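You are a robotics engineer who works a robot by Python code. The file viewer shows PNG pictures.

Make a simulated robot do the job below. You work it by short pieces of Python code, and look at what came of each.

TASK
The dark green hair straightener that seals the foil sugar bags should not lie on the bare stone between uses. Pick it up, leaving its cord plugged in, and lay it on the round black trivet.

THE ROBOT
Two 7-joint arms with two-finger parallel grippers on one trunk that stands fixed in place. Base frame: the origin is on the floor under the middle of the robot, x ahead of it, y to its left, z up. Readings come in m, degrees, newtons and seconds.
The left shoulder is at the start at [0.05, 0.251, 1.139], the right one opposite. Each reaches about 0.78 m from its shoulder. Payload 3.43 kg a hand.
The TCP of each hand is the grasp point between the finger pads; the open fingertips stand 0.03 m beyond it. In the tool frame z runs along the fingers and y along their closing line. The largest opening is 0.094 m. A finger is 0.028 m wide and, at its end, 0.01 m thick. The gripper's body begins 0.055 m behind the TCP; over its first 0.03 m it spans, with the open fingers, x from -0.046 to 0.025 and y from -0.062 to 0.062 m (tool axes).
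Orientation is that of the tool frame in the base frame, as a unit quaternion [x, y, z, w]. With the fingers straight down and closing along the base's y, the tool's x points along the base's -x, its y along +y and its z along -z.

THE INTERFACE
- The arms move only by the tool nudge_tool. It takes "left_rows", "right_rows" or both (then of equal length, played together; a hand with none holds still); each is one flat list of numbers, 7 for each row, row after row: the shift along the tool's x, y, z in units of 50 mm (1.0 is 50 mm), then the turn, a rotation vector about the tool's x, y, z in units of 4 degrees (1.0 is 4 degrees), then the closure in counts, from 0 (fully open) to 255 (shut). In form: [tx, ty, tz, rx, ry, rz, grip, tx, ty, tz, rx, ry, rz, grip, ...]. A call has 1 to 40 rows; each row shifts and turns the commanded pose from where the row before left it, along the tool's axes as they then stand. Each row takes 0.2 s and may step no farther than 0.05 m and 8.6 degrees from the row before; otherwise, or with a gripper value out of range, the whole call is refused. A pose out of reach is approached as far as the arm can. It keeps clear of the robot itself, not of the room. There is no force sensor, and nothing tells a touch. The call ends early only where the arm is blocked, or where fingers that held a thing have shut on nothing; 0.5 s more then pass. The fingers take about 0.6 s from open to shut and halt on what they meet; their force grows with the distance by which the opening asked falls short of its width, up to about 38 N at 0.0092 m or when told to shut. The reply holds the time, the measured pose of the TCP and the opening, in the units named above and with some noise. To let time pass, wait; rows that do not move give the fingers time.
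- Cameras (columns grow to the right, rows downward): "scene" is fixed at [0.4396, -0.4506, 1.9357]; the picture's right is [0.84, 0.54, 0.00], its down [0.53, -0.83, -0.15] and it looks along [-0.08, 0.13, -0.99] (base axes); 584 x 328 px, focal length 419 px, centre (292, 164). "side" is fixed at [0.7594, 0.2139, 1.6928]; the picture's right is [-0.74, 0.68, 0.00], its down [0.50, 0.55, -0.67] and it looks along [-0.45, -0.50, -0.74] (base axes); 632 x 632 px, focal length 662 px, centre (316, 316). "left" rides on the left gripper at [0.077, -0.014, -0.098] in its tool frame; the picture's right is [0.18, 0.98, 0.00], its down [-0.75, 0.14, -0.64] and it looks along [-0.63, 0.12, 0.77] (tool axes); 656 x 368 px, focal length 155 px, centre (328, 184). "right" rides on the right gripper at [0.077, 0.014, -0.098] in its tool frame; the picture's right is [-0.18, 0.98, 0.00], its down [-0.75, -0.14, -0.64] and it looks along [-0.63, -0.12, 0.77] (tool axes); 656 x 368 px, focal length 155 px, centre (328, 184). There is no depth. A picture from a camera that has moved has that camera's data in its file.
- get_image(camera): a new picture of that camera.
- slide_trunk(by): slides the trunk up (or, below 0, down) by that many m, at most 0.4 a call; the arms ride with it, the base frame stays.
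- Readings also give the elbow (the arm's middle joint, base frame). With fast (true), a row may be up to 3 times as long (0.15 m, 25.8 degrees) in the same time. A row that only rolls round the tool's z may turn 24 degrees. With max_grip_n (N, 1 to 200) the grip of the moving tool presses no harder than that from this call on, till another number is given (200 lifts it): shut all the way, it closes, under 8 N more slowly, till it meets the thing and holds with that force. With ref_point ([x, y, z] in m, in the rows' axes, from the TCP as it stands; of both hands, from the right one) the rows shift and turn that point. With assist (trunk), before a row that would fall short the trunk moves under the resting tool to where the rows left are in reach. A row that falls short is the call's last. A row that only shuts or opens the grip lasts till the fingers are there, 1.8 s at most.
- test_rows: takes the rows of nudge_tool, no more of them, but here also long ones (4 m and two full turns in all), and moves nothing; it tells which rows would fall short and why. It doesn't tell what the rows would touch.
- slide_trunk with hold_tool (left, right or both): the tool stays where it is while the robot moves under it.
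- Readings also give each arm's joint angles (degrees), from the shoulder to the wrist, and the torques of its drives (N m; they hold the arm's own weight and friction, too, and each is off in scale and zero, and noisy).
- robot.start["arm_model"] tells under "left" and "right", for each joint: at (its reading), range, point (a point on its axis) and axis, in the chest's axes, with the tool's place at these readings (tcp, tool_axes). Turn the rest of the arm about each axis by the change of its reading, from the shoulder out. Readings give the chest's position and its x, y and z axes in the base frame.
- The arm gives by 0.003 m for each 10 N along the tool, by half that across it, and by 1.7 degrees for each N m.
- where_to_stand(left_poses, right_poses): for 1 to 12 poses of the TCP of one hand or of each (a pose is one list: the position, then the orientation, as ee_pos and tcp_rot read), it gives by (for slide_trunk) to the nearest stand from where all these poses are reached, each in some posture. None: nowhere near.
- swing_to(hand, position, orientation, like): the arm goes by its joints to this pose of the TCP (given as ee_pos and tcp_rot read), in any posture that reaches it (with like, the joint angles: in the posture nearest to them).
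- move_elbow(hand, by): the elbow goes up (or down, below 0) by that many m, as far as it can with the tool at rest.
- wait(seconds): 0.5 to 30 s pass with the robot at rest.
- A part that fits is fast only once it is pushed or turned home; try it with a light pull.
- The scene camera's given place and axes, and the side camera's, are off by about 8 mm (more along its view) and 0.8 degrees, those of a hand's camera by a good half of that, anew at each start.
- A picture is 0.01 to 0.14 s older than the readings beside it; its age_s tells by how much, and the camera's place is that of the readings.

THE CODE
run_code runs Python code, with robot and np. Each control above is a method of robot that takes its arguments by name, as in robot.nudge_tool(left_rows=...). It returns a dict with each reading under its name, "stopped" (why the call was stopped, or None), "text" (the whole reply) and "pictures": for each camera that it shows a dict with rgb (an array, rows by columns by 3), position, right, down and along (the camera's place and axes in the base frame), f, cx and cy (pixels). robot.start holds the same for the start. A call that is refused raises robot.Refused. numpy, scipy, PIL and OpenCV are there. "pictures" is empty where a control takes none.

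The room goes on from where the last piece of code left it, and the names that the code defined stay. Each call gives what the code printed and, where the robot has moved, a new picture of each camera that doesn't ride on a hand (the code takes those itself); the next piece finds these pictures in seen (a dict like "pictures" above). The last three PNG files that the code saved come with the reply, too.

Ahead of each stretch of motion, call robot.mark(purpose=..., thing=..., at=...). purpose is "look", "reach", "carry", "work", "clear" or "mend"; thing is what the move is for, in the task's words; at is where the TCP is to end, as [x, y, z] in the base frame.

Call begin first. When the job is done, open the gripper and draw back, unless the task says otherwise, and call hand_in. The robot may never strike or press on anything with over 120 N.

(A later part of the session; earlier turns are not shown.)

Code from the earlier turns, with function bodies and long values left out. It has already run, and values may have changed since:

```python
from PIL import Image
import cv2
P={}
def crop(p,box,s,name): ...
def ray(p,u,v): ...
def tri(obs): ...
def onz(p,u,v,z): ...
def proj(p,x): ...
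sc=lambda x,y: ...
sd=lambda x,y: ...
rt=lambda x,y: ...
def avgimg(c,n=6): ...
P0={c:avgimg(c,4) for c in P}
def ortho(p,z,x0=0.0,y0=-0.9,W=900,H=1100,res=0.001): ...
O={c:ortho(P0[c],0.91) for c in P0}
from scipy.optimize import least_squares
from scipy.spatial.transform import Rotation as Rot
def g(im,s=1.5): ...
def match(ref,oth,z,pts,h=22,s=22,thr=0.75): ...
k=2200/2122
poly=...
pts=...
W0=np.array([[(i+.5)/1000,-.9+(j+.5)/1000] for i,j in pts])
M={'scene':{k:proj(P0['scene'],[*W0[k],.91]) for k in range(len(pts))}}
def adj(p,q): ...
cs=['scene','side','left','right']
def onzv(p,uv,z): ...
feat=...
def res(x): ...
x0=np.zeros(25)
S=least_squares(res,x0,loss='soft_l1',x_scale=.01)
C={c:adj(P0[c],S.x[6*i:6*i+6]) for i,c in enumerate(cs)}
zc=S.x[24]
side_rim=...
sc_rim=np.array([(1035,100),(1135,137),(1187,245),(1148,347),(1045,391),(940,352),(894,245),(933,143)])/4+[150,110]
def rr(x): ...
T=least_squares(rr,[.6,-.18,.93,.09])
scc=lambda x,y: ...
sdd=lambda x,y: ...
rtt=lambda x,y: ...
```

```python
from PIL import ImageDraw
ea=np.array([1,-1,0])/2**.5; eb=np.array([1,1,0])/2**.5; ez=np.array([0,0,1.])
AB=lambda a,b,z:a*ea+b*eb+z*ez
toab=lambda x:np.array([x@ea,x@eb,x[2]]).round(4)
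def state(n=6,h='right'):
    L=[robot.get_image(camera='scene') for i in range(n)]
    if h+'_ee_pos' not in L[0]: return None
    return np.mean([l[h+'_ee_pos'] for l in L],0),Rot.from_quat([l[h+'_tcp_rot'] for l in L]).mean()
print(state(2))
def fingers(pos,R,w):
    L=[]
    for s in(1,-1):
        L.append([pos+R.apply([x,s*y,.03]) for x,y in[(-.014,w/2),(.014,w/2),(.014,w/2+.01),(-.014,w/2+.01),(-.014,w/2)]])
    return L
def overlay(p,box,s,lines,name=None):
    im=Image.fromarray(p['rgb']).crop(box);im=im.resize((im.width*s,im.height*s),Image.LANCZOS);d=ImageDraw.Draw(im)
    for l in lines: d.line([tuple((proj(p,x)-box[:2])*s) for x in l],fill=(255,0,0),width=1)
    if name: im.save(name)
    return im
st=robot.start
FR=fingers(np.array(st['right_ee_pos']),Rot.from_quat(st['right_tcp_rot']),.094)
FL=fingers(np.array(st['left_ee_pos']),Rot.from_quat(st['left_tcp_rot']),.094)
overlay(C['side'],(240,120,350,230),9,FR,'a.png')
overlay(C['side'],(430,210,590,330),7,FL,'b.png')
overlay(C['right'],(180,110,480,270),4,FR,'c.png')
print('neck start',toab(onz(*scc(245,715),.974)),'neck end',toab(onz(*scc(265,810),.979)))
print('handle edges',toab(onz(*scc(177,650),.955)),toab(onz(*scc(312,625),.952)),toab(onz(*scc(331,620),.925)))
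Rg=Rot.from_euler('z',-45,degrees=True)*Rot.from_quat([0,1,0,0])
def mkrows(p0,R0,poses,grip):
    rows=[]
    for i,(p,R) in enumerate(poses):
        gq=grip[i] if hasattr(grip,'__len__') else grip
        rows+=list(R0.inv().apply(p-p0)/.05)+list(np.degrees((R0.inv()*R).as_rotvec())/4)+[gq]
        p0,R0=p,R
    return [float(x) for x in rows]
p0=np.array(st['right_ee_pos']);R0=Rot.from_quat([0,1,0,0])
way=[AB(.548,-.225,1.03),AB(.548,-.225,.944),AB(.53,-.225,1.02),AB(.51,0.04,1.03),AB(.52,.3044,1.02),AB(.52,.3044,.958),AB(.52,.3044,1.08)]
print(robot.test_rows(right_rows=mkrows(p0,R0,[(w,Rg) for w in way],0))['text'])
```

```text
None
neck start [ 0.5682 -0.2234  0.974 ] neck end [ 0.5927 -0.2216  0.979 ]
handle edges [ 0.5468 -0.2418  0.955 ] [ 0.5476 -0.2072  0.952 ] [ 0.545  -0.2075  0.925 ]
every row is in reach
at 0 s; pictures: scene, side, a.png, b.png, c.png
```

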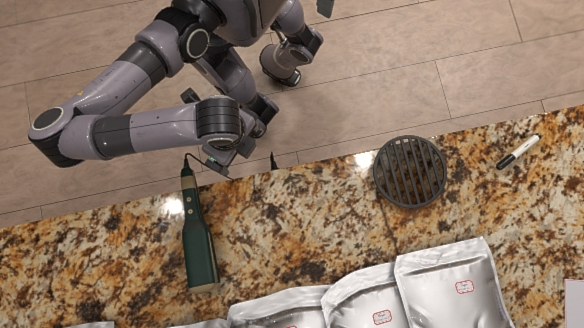

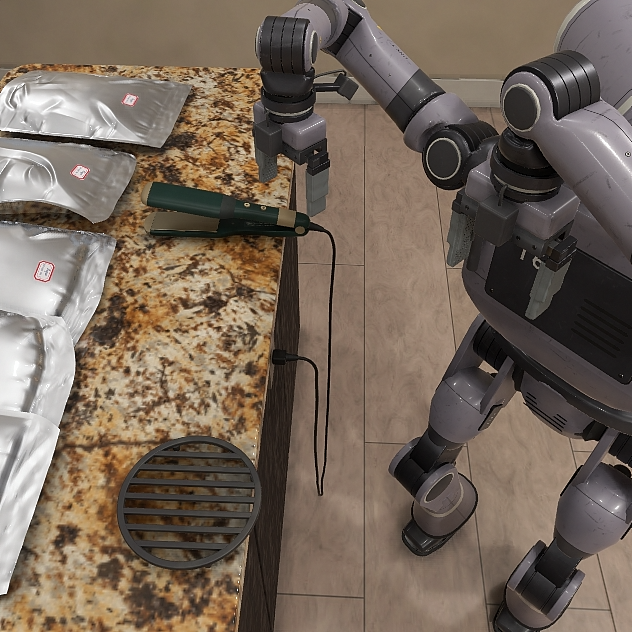

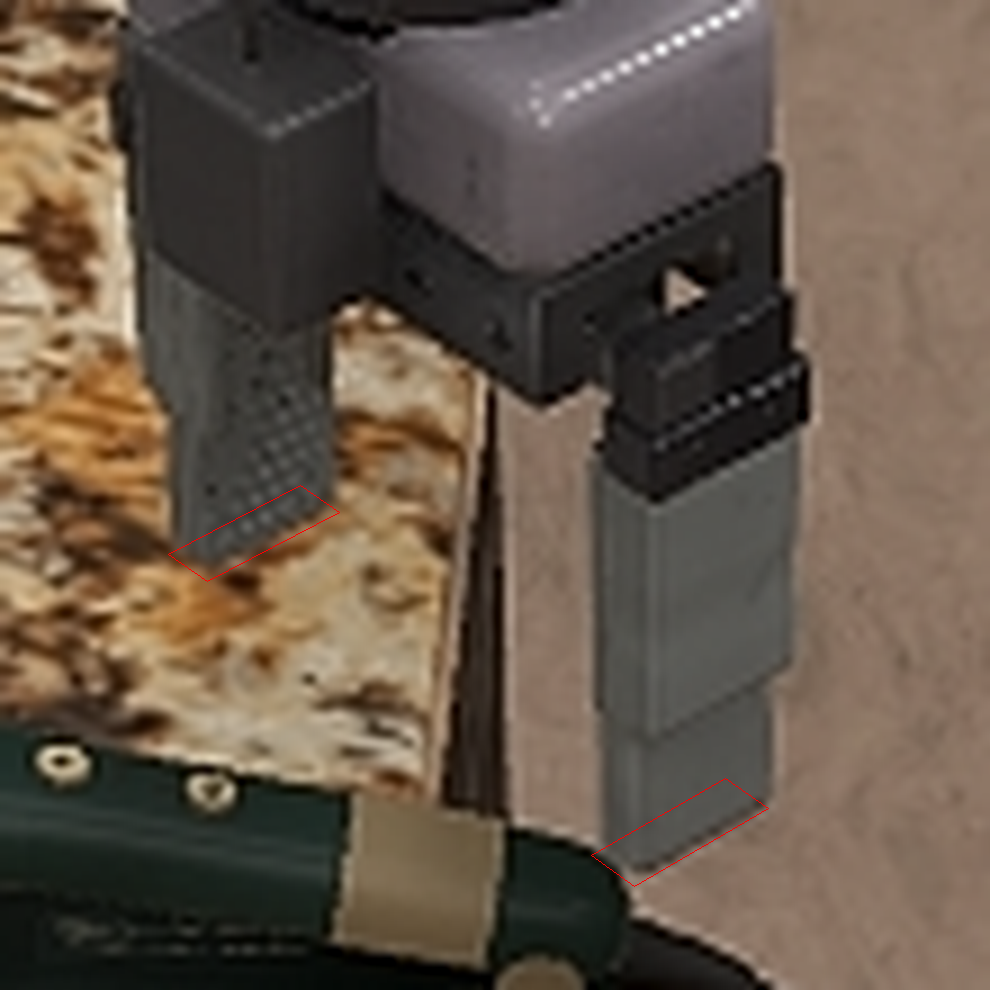

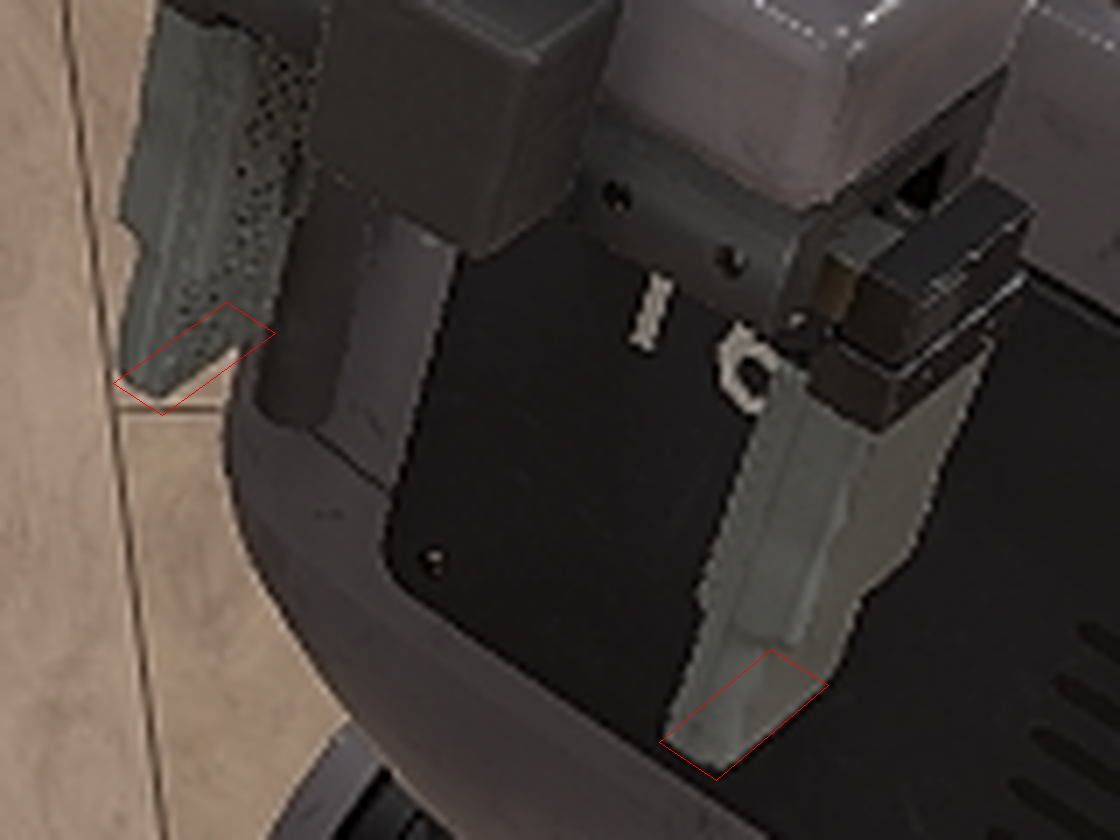

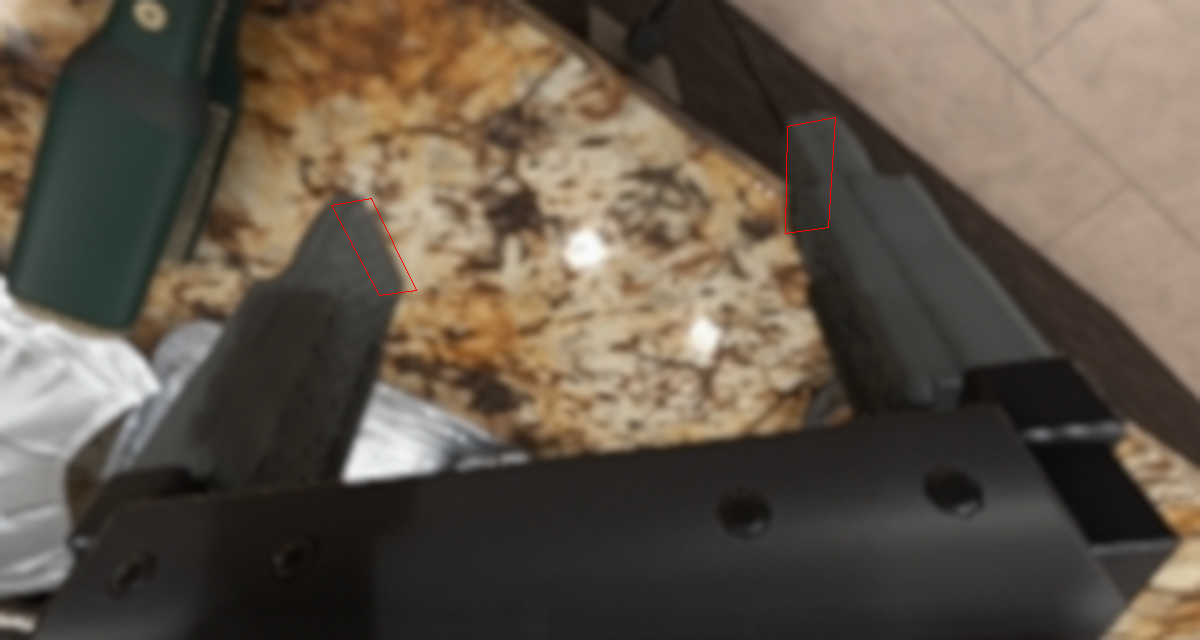

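```python
from scipy.special import comb
def bez(cp,n,ease=True):
    cp=np.array(cp);m=len(cp)-1;t=np.linspace(0,1,600)
    X=sum(comb(m,i)*np.outer(t**i*(1-t)**(m-i),cp[i]) for i in range(m+1))
    s=np.r_[0,np.cumsum(np.linalg.norm(np.diff(X,axis=0),axis=1))]
    u=np.arange(1,n+1)/n; u=(1-np.cos(np.pi*u))/2
    return [np.array([np.interp(k*s[-1],s,X[:,j]) for j in range(3)]) for k in u],u
cmd=[p0.copy(),R0]
def plan(cp,R,n,grip):
    X,u=bez([cmd[0]]+cp,n);rv=(cmd[1].inv()*R).as_rotvec()
    poses=[(x,cmd[1]*Rot.from_rotvec(rv*k)) for x,k in zip(X,u)]
    return mkrows(cmd[0],cmd[1],poses,grip),poses[-1]
def go(cp,R,n,grip,**kw):
    rows,last=plan(cp,R,n,grip)
    r=robot.nudge_tool(right_rows=rows,**kw);cmd[0],cmd[1]=last
    print(r['text']);print('ab',toab(np.array(r['right_ee_pos'])),'cmd',toab(cmd[0]));return r
pre=AB(.55,-.2248,1.02)
robot.mark(purpose='reach',thing='dark green hair straightener',at=[float(v) for v in pre])
r1=go([AB(.55,-.2248,1.12),pre],Rg,10,0)
H1=avgimg('right',4);S1=avgimg('side',3)
crop(H1,(130,0,530,300),3,'a.png')
F=fingers(np.array(r1['right_ee_pos']),Rot.from_quat(r1['right_tcp_rot']),.094)
overlay(adj(S1,S.x[6:12]),(170,110,330,260),7,F+fingers(AB(.55,-.2248,.943),Rg,.035),'b.png')
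```

```text
clock: 2.5
left_ee_pos: [0.2782, -0.0284, 1.2206]
left_tcp_rot: [-0.001, 1.0, 0.001, 0.0]
left_gripper_width: 0.0941
left_joint angles: [121.3, 0.6, -68.0, 86.8, -57.7, 110.7, -81.4]
left_joint torques: [9.3, 2.91, 5.03, -1.8, -0.01, -0.05, 0.05]
left_elbow: [0.3019, 0.2362, 1.2985]
right_ee_pos: [0.2276, -0.5469, 1.0214]
right_tcp_rot: [0.383, 0.924, 0.0, 0.003]
right_gripper_width: 0.094
right_joint angles: [50.3, 122.9, -54.6, 114.3, -71.3, 82.0, -138.5]
right_joint torques: [1.5, 6.76, 5.44, -1.62, 0.05, -0.03, -0.08]
right_elbow: [-0.0565, -0.5094, 1.2393]
right joints allow a turn about the tool's z of: [330.0, -30.0]
trunk travel left (down, up): [-0.354, 0.078]
chest position: [0.0004, 0.0001, 1.1392]
chest axes: [[1.0, 0.0, 0.0], [0.0, 1.0, 0.0], [0.0, 0.0, 1.0]]
ab [ 0.5477 -0.2258  1.0214] cmd [ 0.55   -0.2248  1.02  ]
at 2 s; pictures: scene, side, a.png, b.png
```

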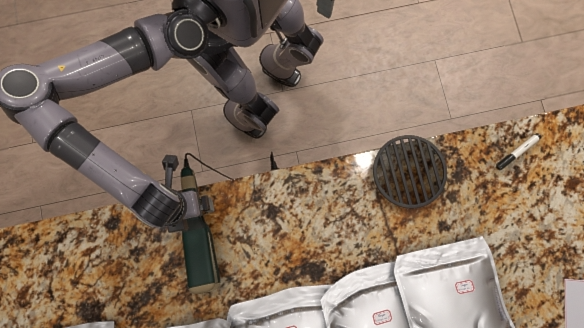

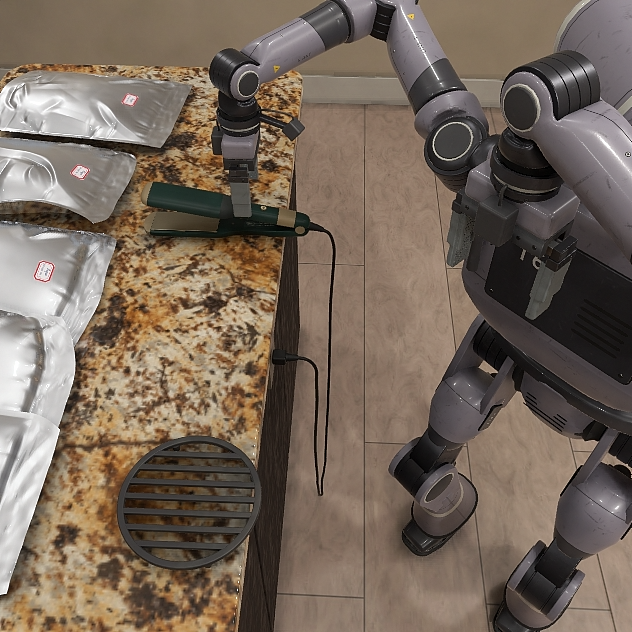

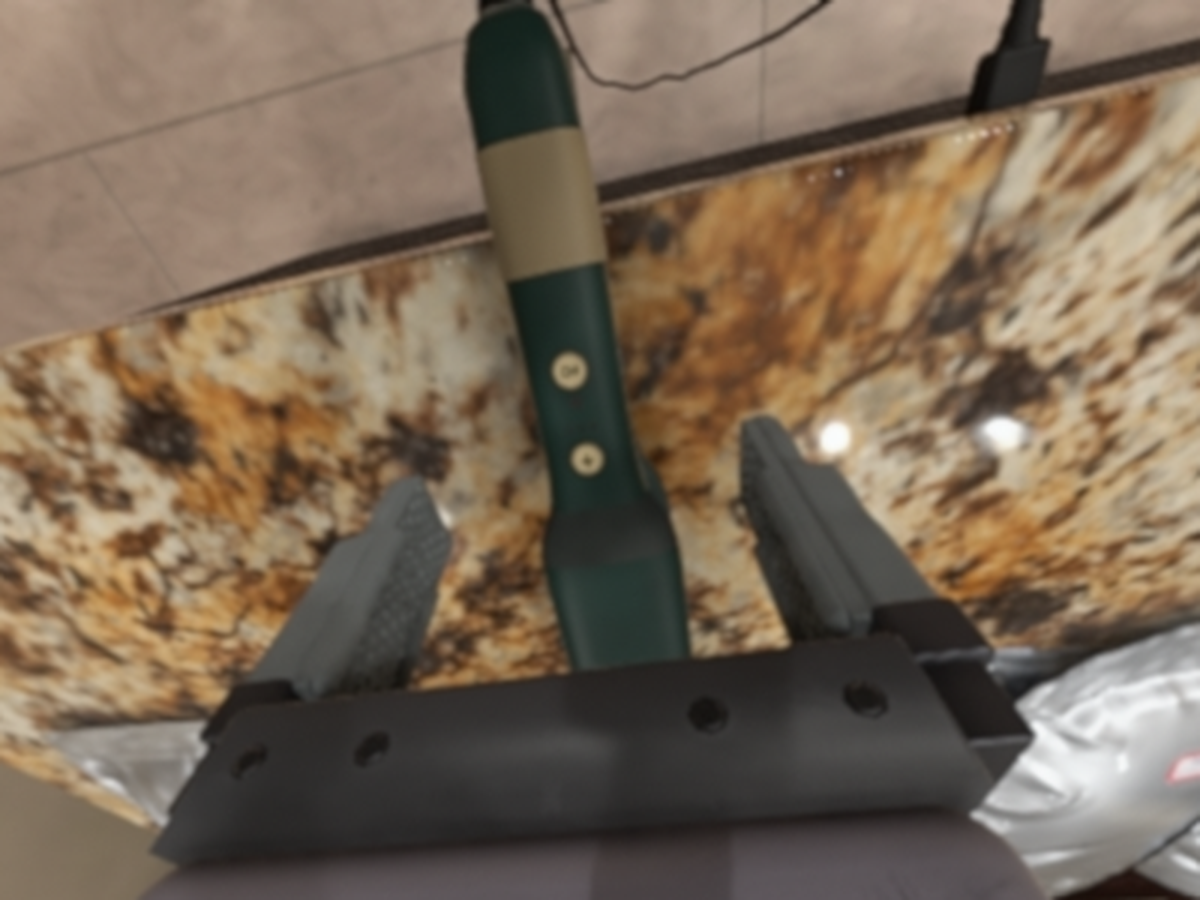

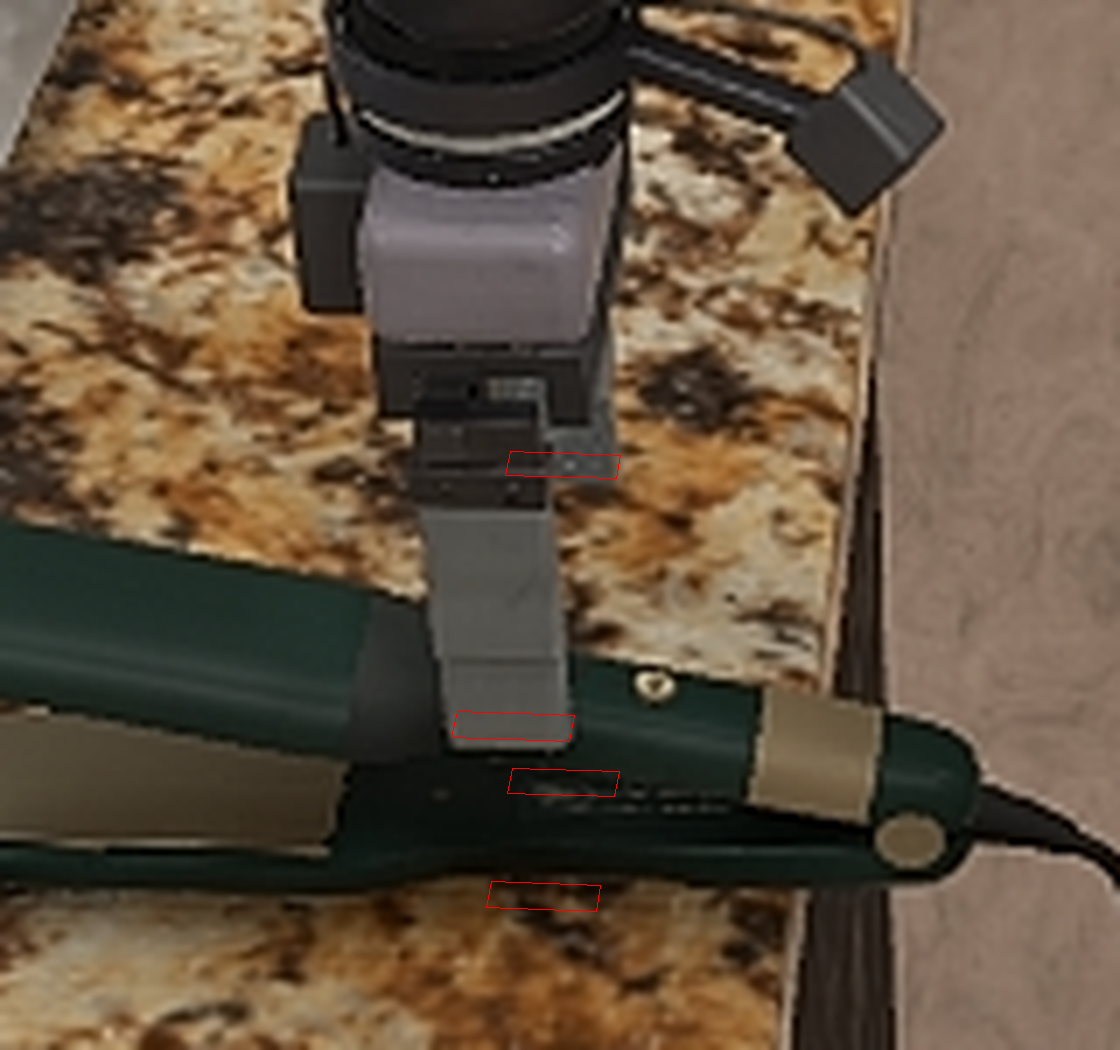

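```python
def adjh(p,q):
    # q is in the base axes of the start pose; carry it along with the camera
    B0=np.column_stack([P0['right'][k] for k in['right','down','along']]);B=np.column_stack([p[k] for k in['right','down','along']])
    Q=B@B0.T;return adj(p,np.r_[Q@q[:3],Q@q[3:]])
print(H1['position'],H1['along'])
M1=match(P0['scene'],H1,.91,pts);print(len(M1))
ftip={'right':[((-.014,.047,.03),(180+788/4,110+228/4)),((-.014,-.047,.03),(180+406/4,110+283/4)),((.014,.052,.03),(180+808/4,110+112/4)),((.014,-.052,.03),(180+345/4,110+195/4))]}
pr=np.array(st['right_ee_pos']);Rr=Rot.from_quat(st['right_tcp_rot'])
p1=np.array(r1['right_ee_pos']);R1=Rot.from_quat(r1['right_tcp_rot'])
pl=np.array(st['left_ee_pos']);Rl=Rot.from_quat(st['left_tcp_rot'])
sidetips=[(pr+Rr.apply([-.014,.057,.03]),(240+638/9,120+880/9)),(pr+Rr.apply([-.014,-.047,.03]),(240+212/9,120+573/9)),
 (pl+Rl.apply([-.014,.057,.03]),(430+718/7,210+772/7)),(pl+Rl.apply([-.014,-.047,.03]),(430+163/7,210+402/7)),
 (p1+R1.apply([0,.057,.03]),(170+508/7,110+749/7))]
def res2(x):
    Cc={c:adj(P0[c],x[6*i:6*i+6]) for i,c in enumerate(cs)};z=x[24]
    r=list(res(x[:25]));h=adj(adjh(H1,x[18:24]),x[25:31])
    ks=list(M1);a=onzv(h,[M1[k] for k in ks],z);b=onzv(Cc['scene'],[M['scene'][k] for k in ks],z)
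    r+=list(((a-b)[:,:2]/0.001).ravel())+list(x[25:28]/.0007)+list(x[28:31]/.003)
    for t,uv in ftip['right']: r+=list((proj(Cc['right'],pr+Rr.apply(t))-uv)/1.2)
    for X,uv in sidetips: r+=list((proj(Cc['side'],X)-uv)/1.0)
    return np.array(r)
S2=least_squares(res2,np.r_[S.x,np.zeros(6)],loss='soft_l1',x_scale=.01)
print(S2.x.round(4),np.sqrt(np.diag(np.linalg.inv(S2.jac.T@S2.jac)))[24],S2.fun[-24:].round(1))
C={c:adj(P0[c],S2.x[6*i:6*i+6]) for i,c in enumerate(cs)};h1=adj(adjh(H1,S2.x[18:24]),S2.x[25:31]);zc=S2.x[24]
for f,uv in zip(feat,[(130+569/3,371/3),(130+588/3,460/3)]):
    t=tri([(C[c],*f[c]) for c in f]+[(h1,*uv)]);print(toab(t[0]),t[1])
T=least_squares(rr,[.6,-.18,.93,.09]);print('counter',zc,'trivet',T.x.round(4),toab(T.x[:3]))
```

```text
[ 0.1843 -0.4811  1.1163] [ 0.3657 -0.531  -0.7643]
226
[ 2.900e-03 -3.400e-03 -2.700e-03  2.500e-03 -4.300e-03  5.100e-03
 -1.300e-03  0.000e+00  3.100e-03  2.300e-03 -2.800e-03  5.400e-03
  2.200e-03 -9.000e-04  3.100e-03  4.900e-03 -4.000e-03  5.000e-03
  2.100e-03  4.200e-03 -4.700e-03  6.000e-04 -3.100e-03 -3.900e-03
  9.085e-01 -7.000e-04 -4.000e-04  7.000e-04 -1.400e-03 -2.200e-03
  2.000e-03] 0.0009544671920182965 [-1.  -0.5  1.  -0.5 -0.7  0.7 -1.  -0.2  0.9  0.3  0.1  0.3 -0.2 -0.1
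  0.3 -0.3  0.2  0.1  0.1  0.1  0.3  0.9  1.1 -2.2]
[ 0.5218 -0.2228  0.964 ] [0.0003, 0.0002, 0.0001, 0.0003]
[ 0.5503 -0.2225  0.9703] [0.0, 0.0001, 0.0001, 0.0001]
counter 0.9084588611208607 trivet [ 0.6144 -0.181   0.9241  0.0894] [0.5624 0.3065 0.9241]
at 2 s; pictures: none, as the robot has not moved
```

```python
cmd[0]=p1.copy()
gp=AB(.551,-.2227,.9438)
robot.mark(purpose='reach',thing='dark green hair straightener',at=[float(v) for v in gp])
rows,last=plan([AB(.551,-.2227,.99),gp],Rg,6,0)
rows+=[0,0,0,0,0,0,255]
r2=robot.nudge_tool(right_rows=rows,max_grip_n=30);cmd[0],cmd[1]=last
print(r2['text'],toab(np.array(r2['right_ee_pos'])))
H2=avgimg('right',3);S2i=avgimg('side',3)
crop(H2,(130,0,530,300),3,'a.png');crop(S2i,(130,130,340,270),7,'b.png')
```

```text
clock: 6.1
left_ee_pos: [0.2782, -0.0284, 1.2206]
left_tcp_rot: [-0.001, 1.0, 0.001, 0.0]
left_gripper_width: 0.0941
left_joint angles: [121.3, 0.6, -68.0, 86.8, -57.7, 110.7, -81.4]
left_joint torques: [9.23, 3.18, 5.11, -1.86, -0.01, -0.04, 0.08]
left_elbow: [0.3019, 0.2362, 1.2985]
right_ee_pos: [0.2352, -0.5484, 0.9428]
right_tcp_rot: [0.382, 0.924, 0.0, 0.003]
right_gripper_width: 0.0409
right_joint angles: [47.6, 118.6, -65.7, 114.9, -78.1, 69.2, -136.7]
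right_joint torques: [1.86, 7.08, 5.23, -1.44, 0.07, 0.1, -0.04]
right_elbow: [-0.0349, -0.5239, 1.2281]
right joints allow a turn about the tool's z of: [350.0, -30.0]
trunk travel left (down, up): [-0.354, 0.078]
chest position: [0.0004, 0.0001, 1.1392]
chest axes: [[1.0, 0.0, 0.0], [0.0, 1.0, 0.0], [0.0, 0.0, 1.0]] [ 0.5541 -0.2215  0.9428]
at 6 s; pictures: scene, side, a.png, b.png
```

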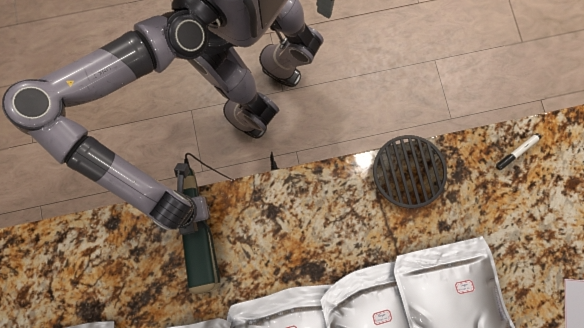

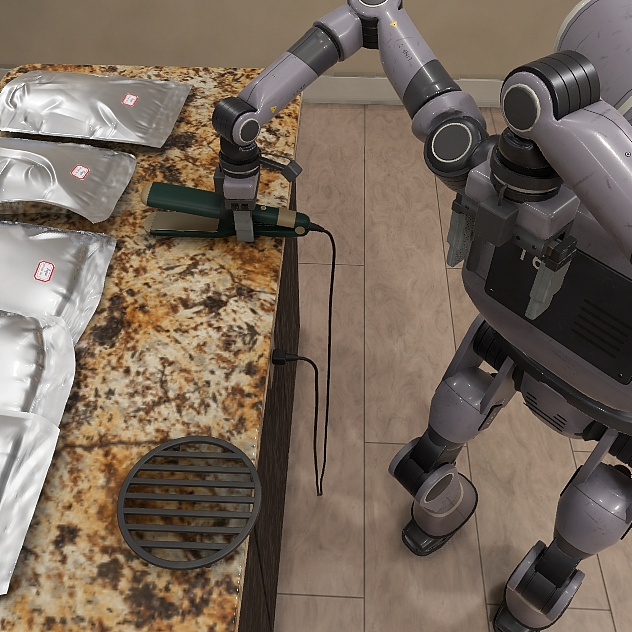

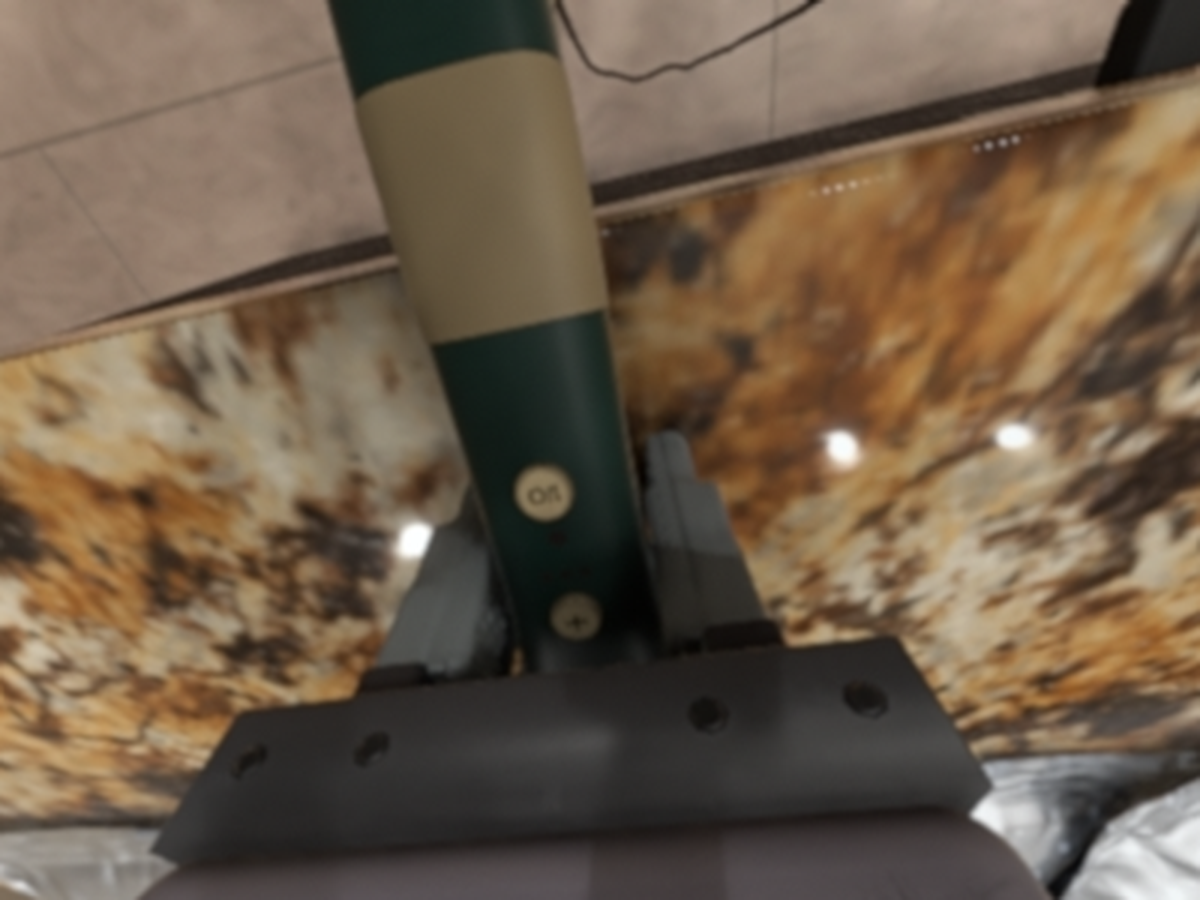

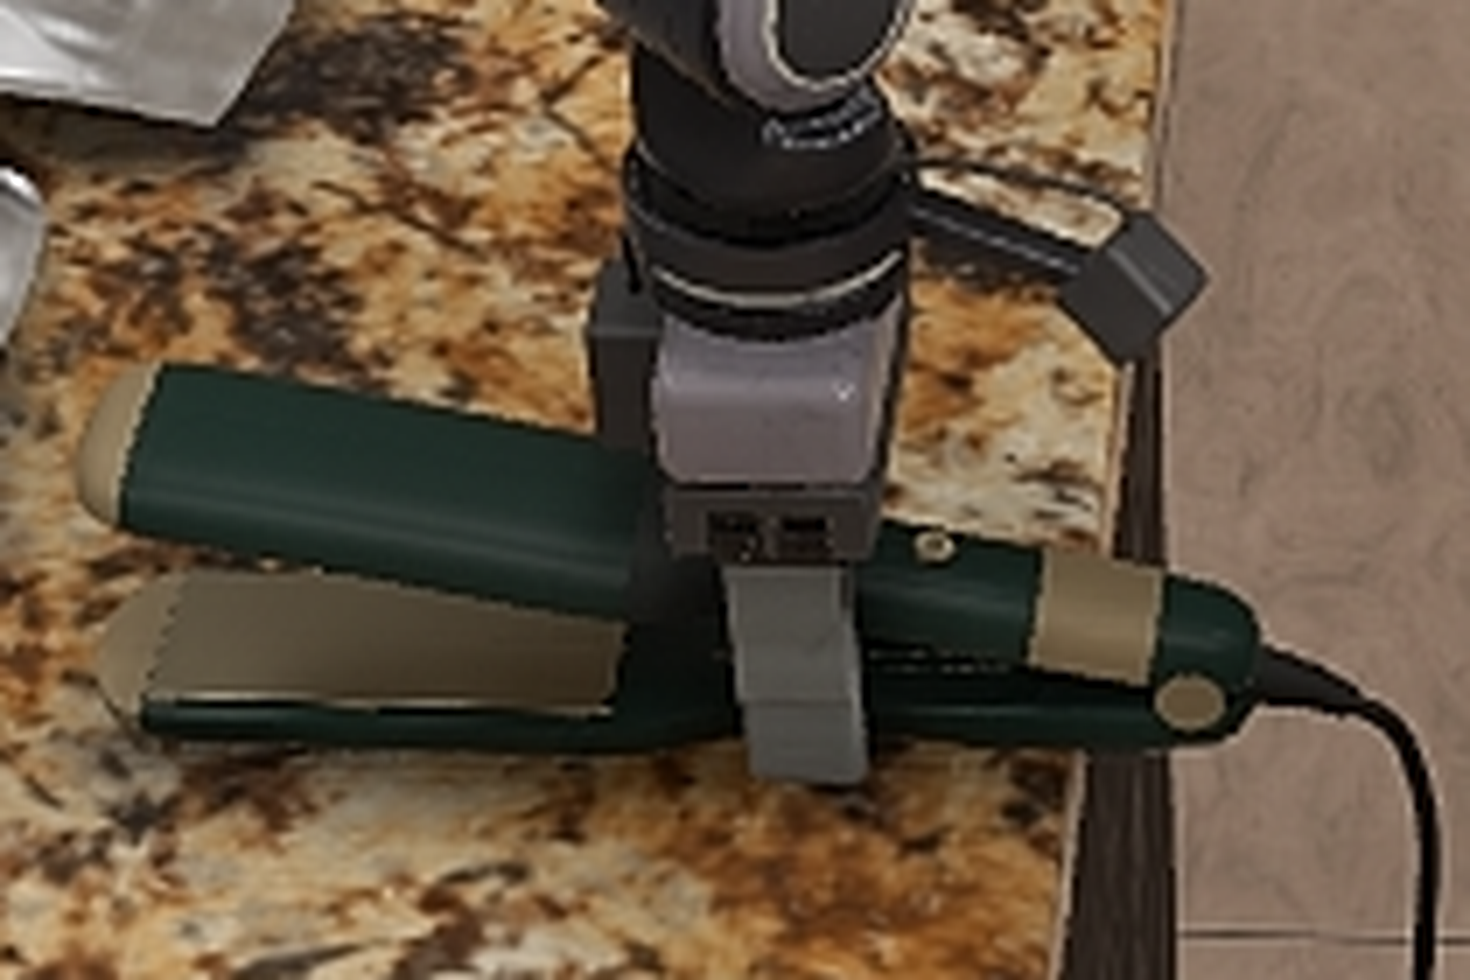

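```python
H2b=avgimg('right',4)
print(np.abs(H2b['rgb'].astype(float)-H2['rgb']).mean())
p2=np.array(r2['right_ee_pos']);R2=Rot.from_quat(r2['right_tcp_rot'])
h2=adjh(H2b,S2.x[18:24]);hb=dict(h2);hb['rgb']=(255*(h2['rgb']/255.)**.55).astype(np.uint8)
def pads(pos,R,w): return [[pos+R.apply([x,s*w/2,z]) for x,z in[(-.014,.03),(.014,.03),(.014,-.03),(-.014,-.03),(-.014,.03)]] for s in(1,-1)]
overlay(hb,(250,120,400,240),9,[],'a.png')
overlay(hb,(250,120,400,240),9,pads(p2,R2,.0409),'b.png')
# outline of the lower and upper arm from the pre-grasp picture
def orthoab(p,z,a0,a1,b0,b1,res=.0002):
    A,B=np.meshgrid(np.arange(a0,a1,res),np.arange(b0,b1,res),indexing='ij')
    D=A[...,None]*ea+B[...,None]*eb+z*ez-p['position'];Z=D@p['along']
    u=p['cx']+p['f']*(D@p['right'])/Z-.5;v=p['cy']+p['f']*(D@p['down'])/Z-.5
    return cv2.remap(p['rgb'],u.astype(np.float32),v.astype(np.float32),cv2.INTER_CUBIC)
o=np.hstack([orthoab(h1,.957,.48,.64,-.2725,-.1725),orthoab(C['scene'],.925,.48,.64,-.2725,-.1725),orthoab(C['right'],.922,.48,.64,-.2725,-.1725)])
o=(255*(o/255.)**.7).astype(np.uint8)
for a in(.540,.568): o[int((a-.48)/.0002),::3]=[255,0,0]
Image.fromarray(o).save('c.png')
```

```text
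0.47306772490279253
at 6 s; pictures: a.png, b.png, c.png
```

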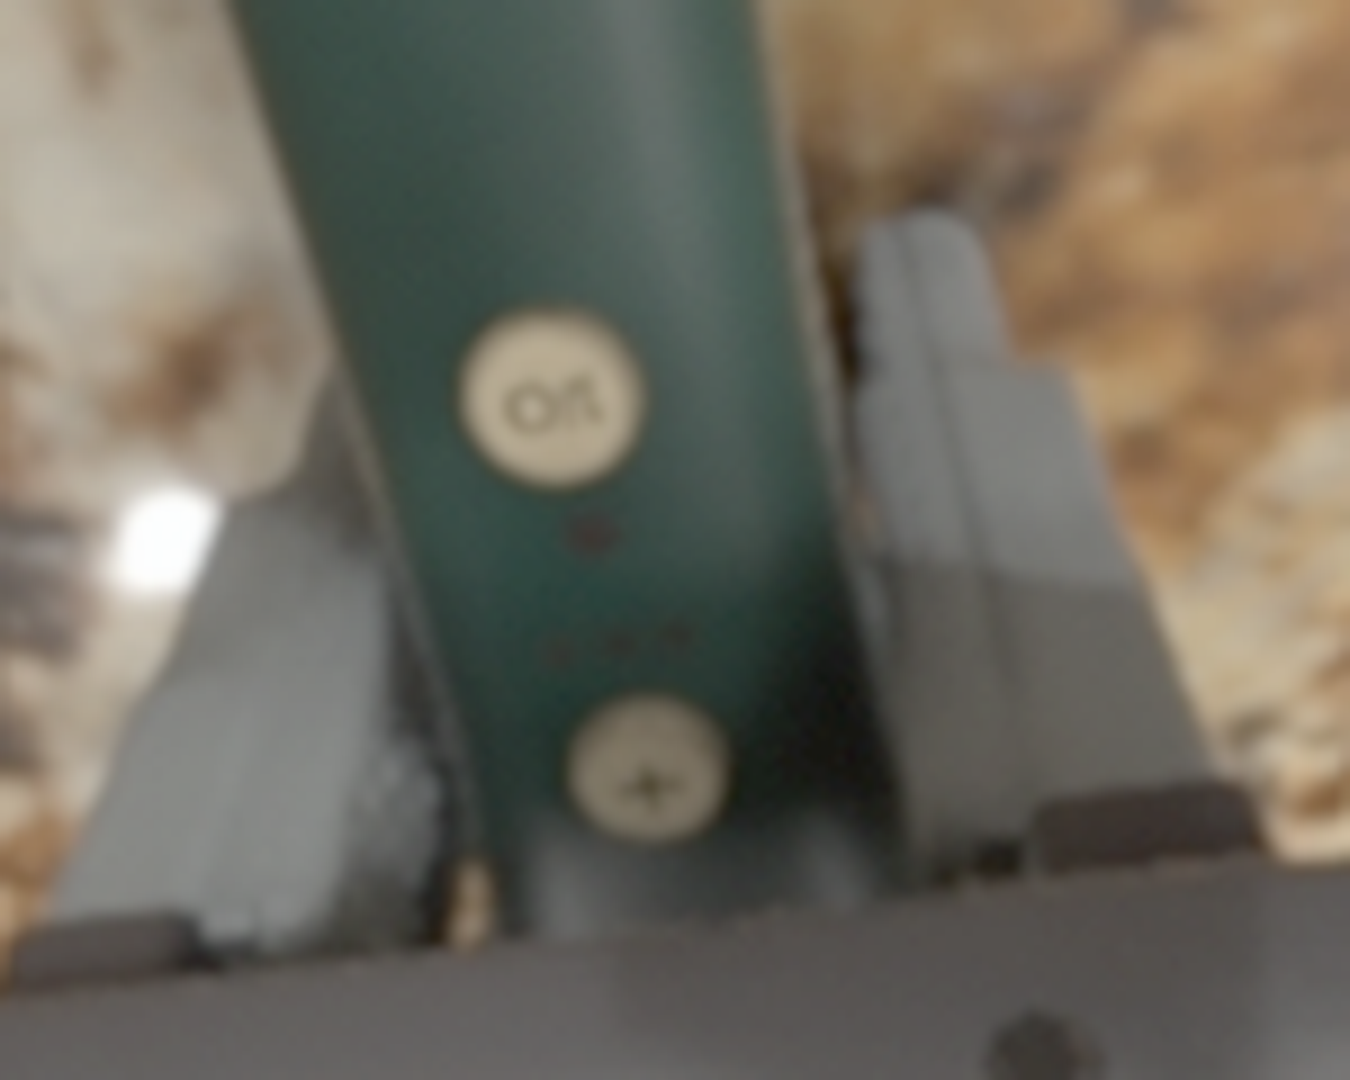

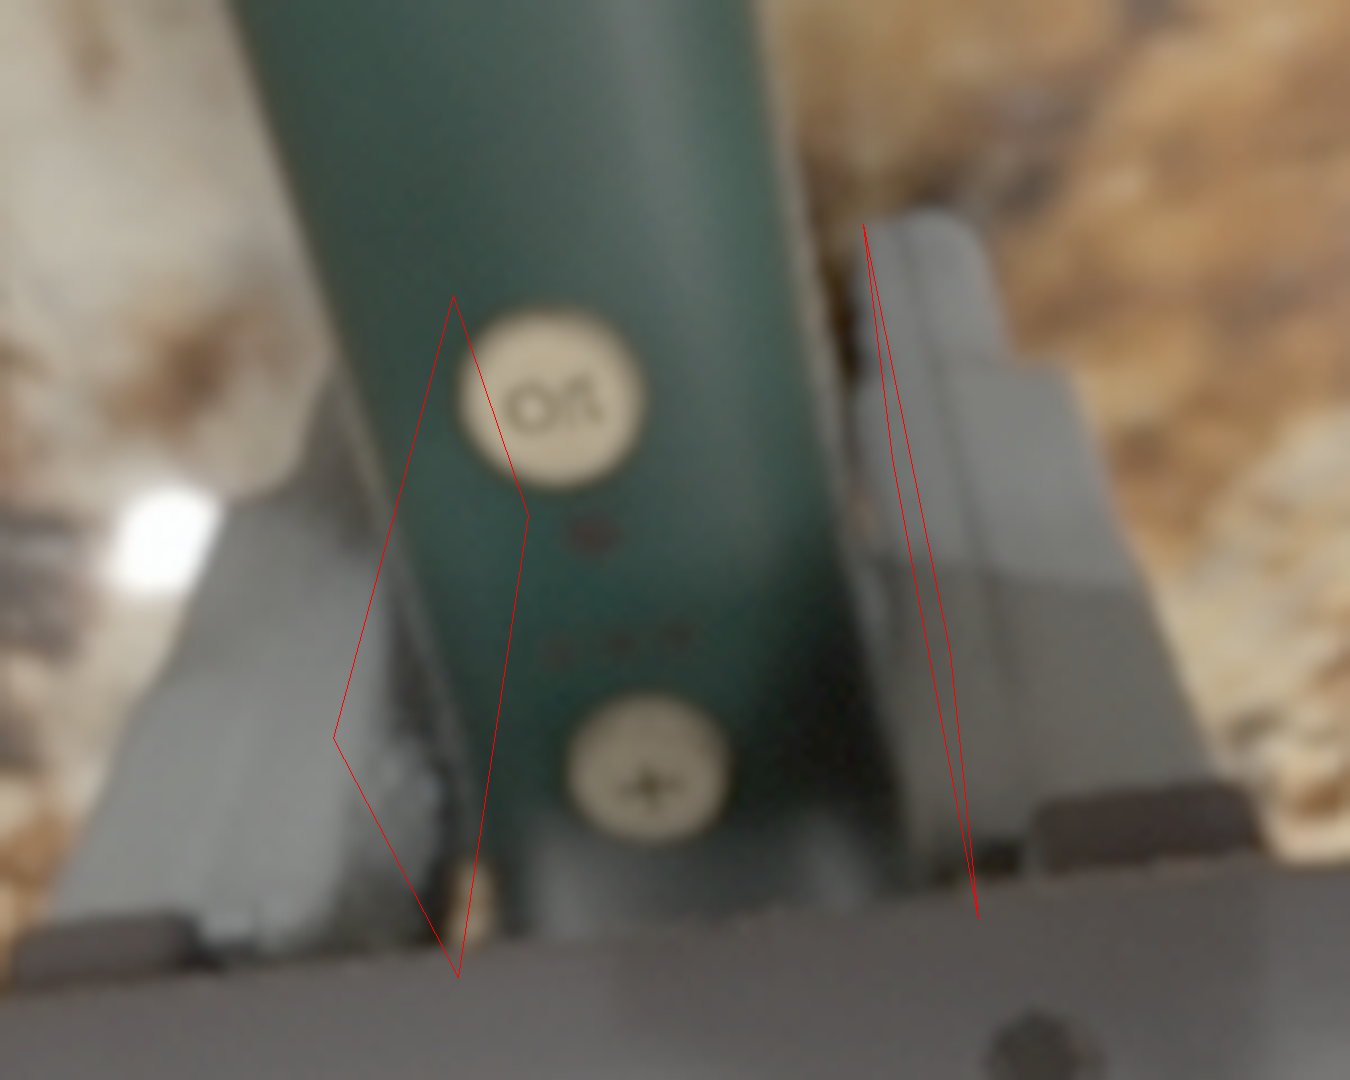

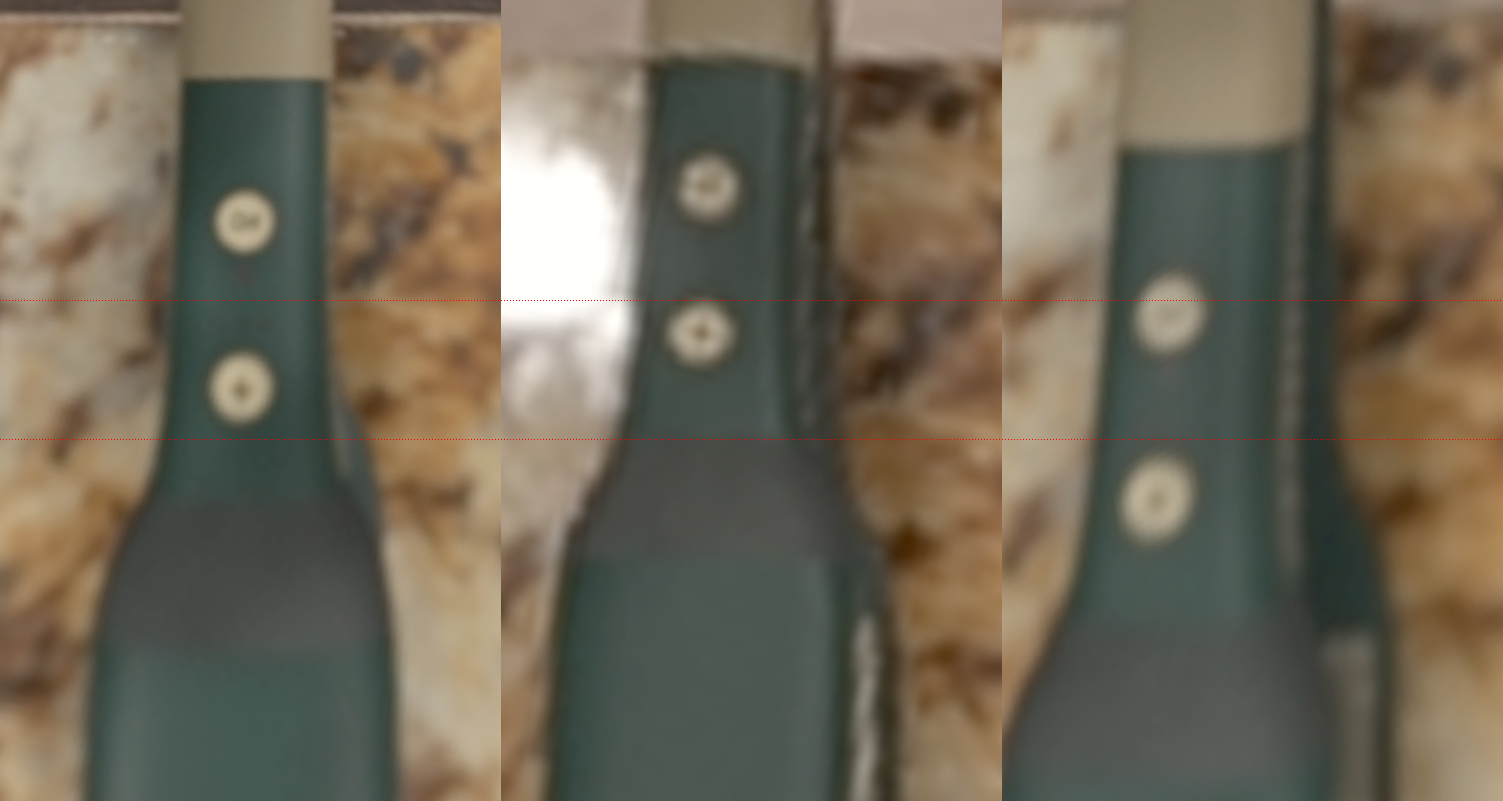

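```python
cmd[0]=pre+(gp-p1)
gcmd=cmd[0].copy()
up=gcmd+np.array([0,0,.04])
robot.mark(purpose='carry',thing='dark green hair straightener',at=[float(v) for v in up])
r3=go([up],Rg,5,255)
H3=avgimg('right',3);S3=avgimg('side',3)
crop(H3,(130,0,530,300),3,'a.png');crop(S3,(130,110,340,250),7,'b.png')
```

```text
clock: 7.5
left_ee_pos: [0.2783, -0.0287, 1.2206]
left_tcp_rot: [-0.001, 1.0, 0.001, 0.0]
left_gripper_width: 0.0941
left_joint angles: [121.3, 0.6, -68.0, 86.8, -57.7, 110.7, -81.4]
left_joint torques: [9.09, 3.32, 5.19, -1.84, -0.01, -0.07, 0.08]
left_elbow: [0.3019, 0.2362, 1.2985]
right_ee_pos: [0.2336, -0.5498, 0.9838]
right_tcp_rot: [0.383, 0.924, 0.001, 0.0]
right_gripper_width: 0.0409
right_joint angles: [48.6, 120.9, -59.6, 114.2, -74.2, 76.0, -138.1]
right_joint torques: [2.22, 7.79, 7.03, -2.21, 0.09, 0.02, -0.08]
right_elbow: [-0.0478, -0.5143, 1.237]
right joints allow a turn about the tool's z of: [340.0, -30.0]
trunk travel left (down, up): [-0.354, 0.078]
chest position: [0.0005, -0.0002, 1.1392]
chest axes: [[1.0, 0.0, -0.0001], [0.0, 1.0, 0.0004], [0.0001, -0.0004, 1.0]]
ab [ 0.5539 -0.2236  0.9838] cmd [ 0.5533 -0.2217  0.9824]
at 8 s; pictures: scene, side, a.png, b.png
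```

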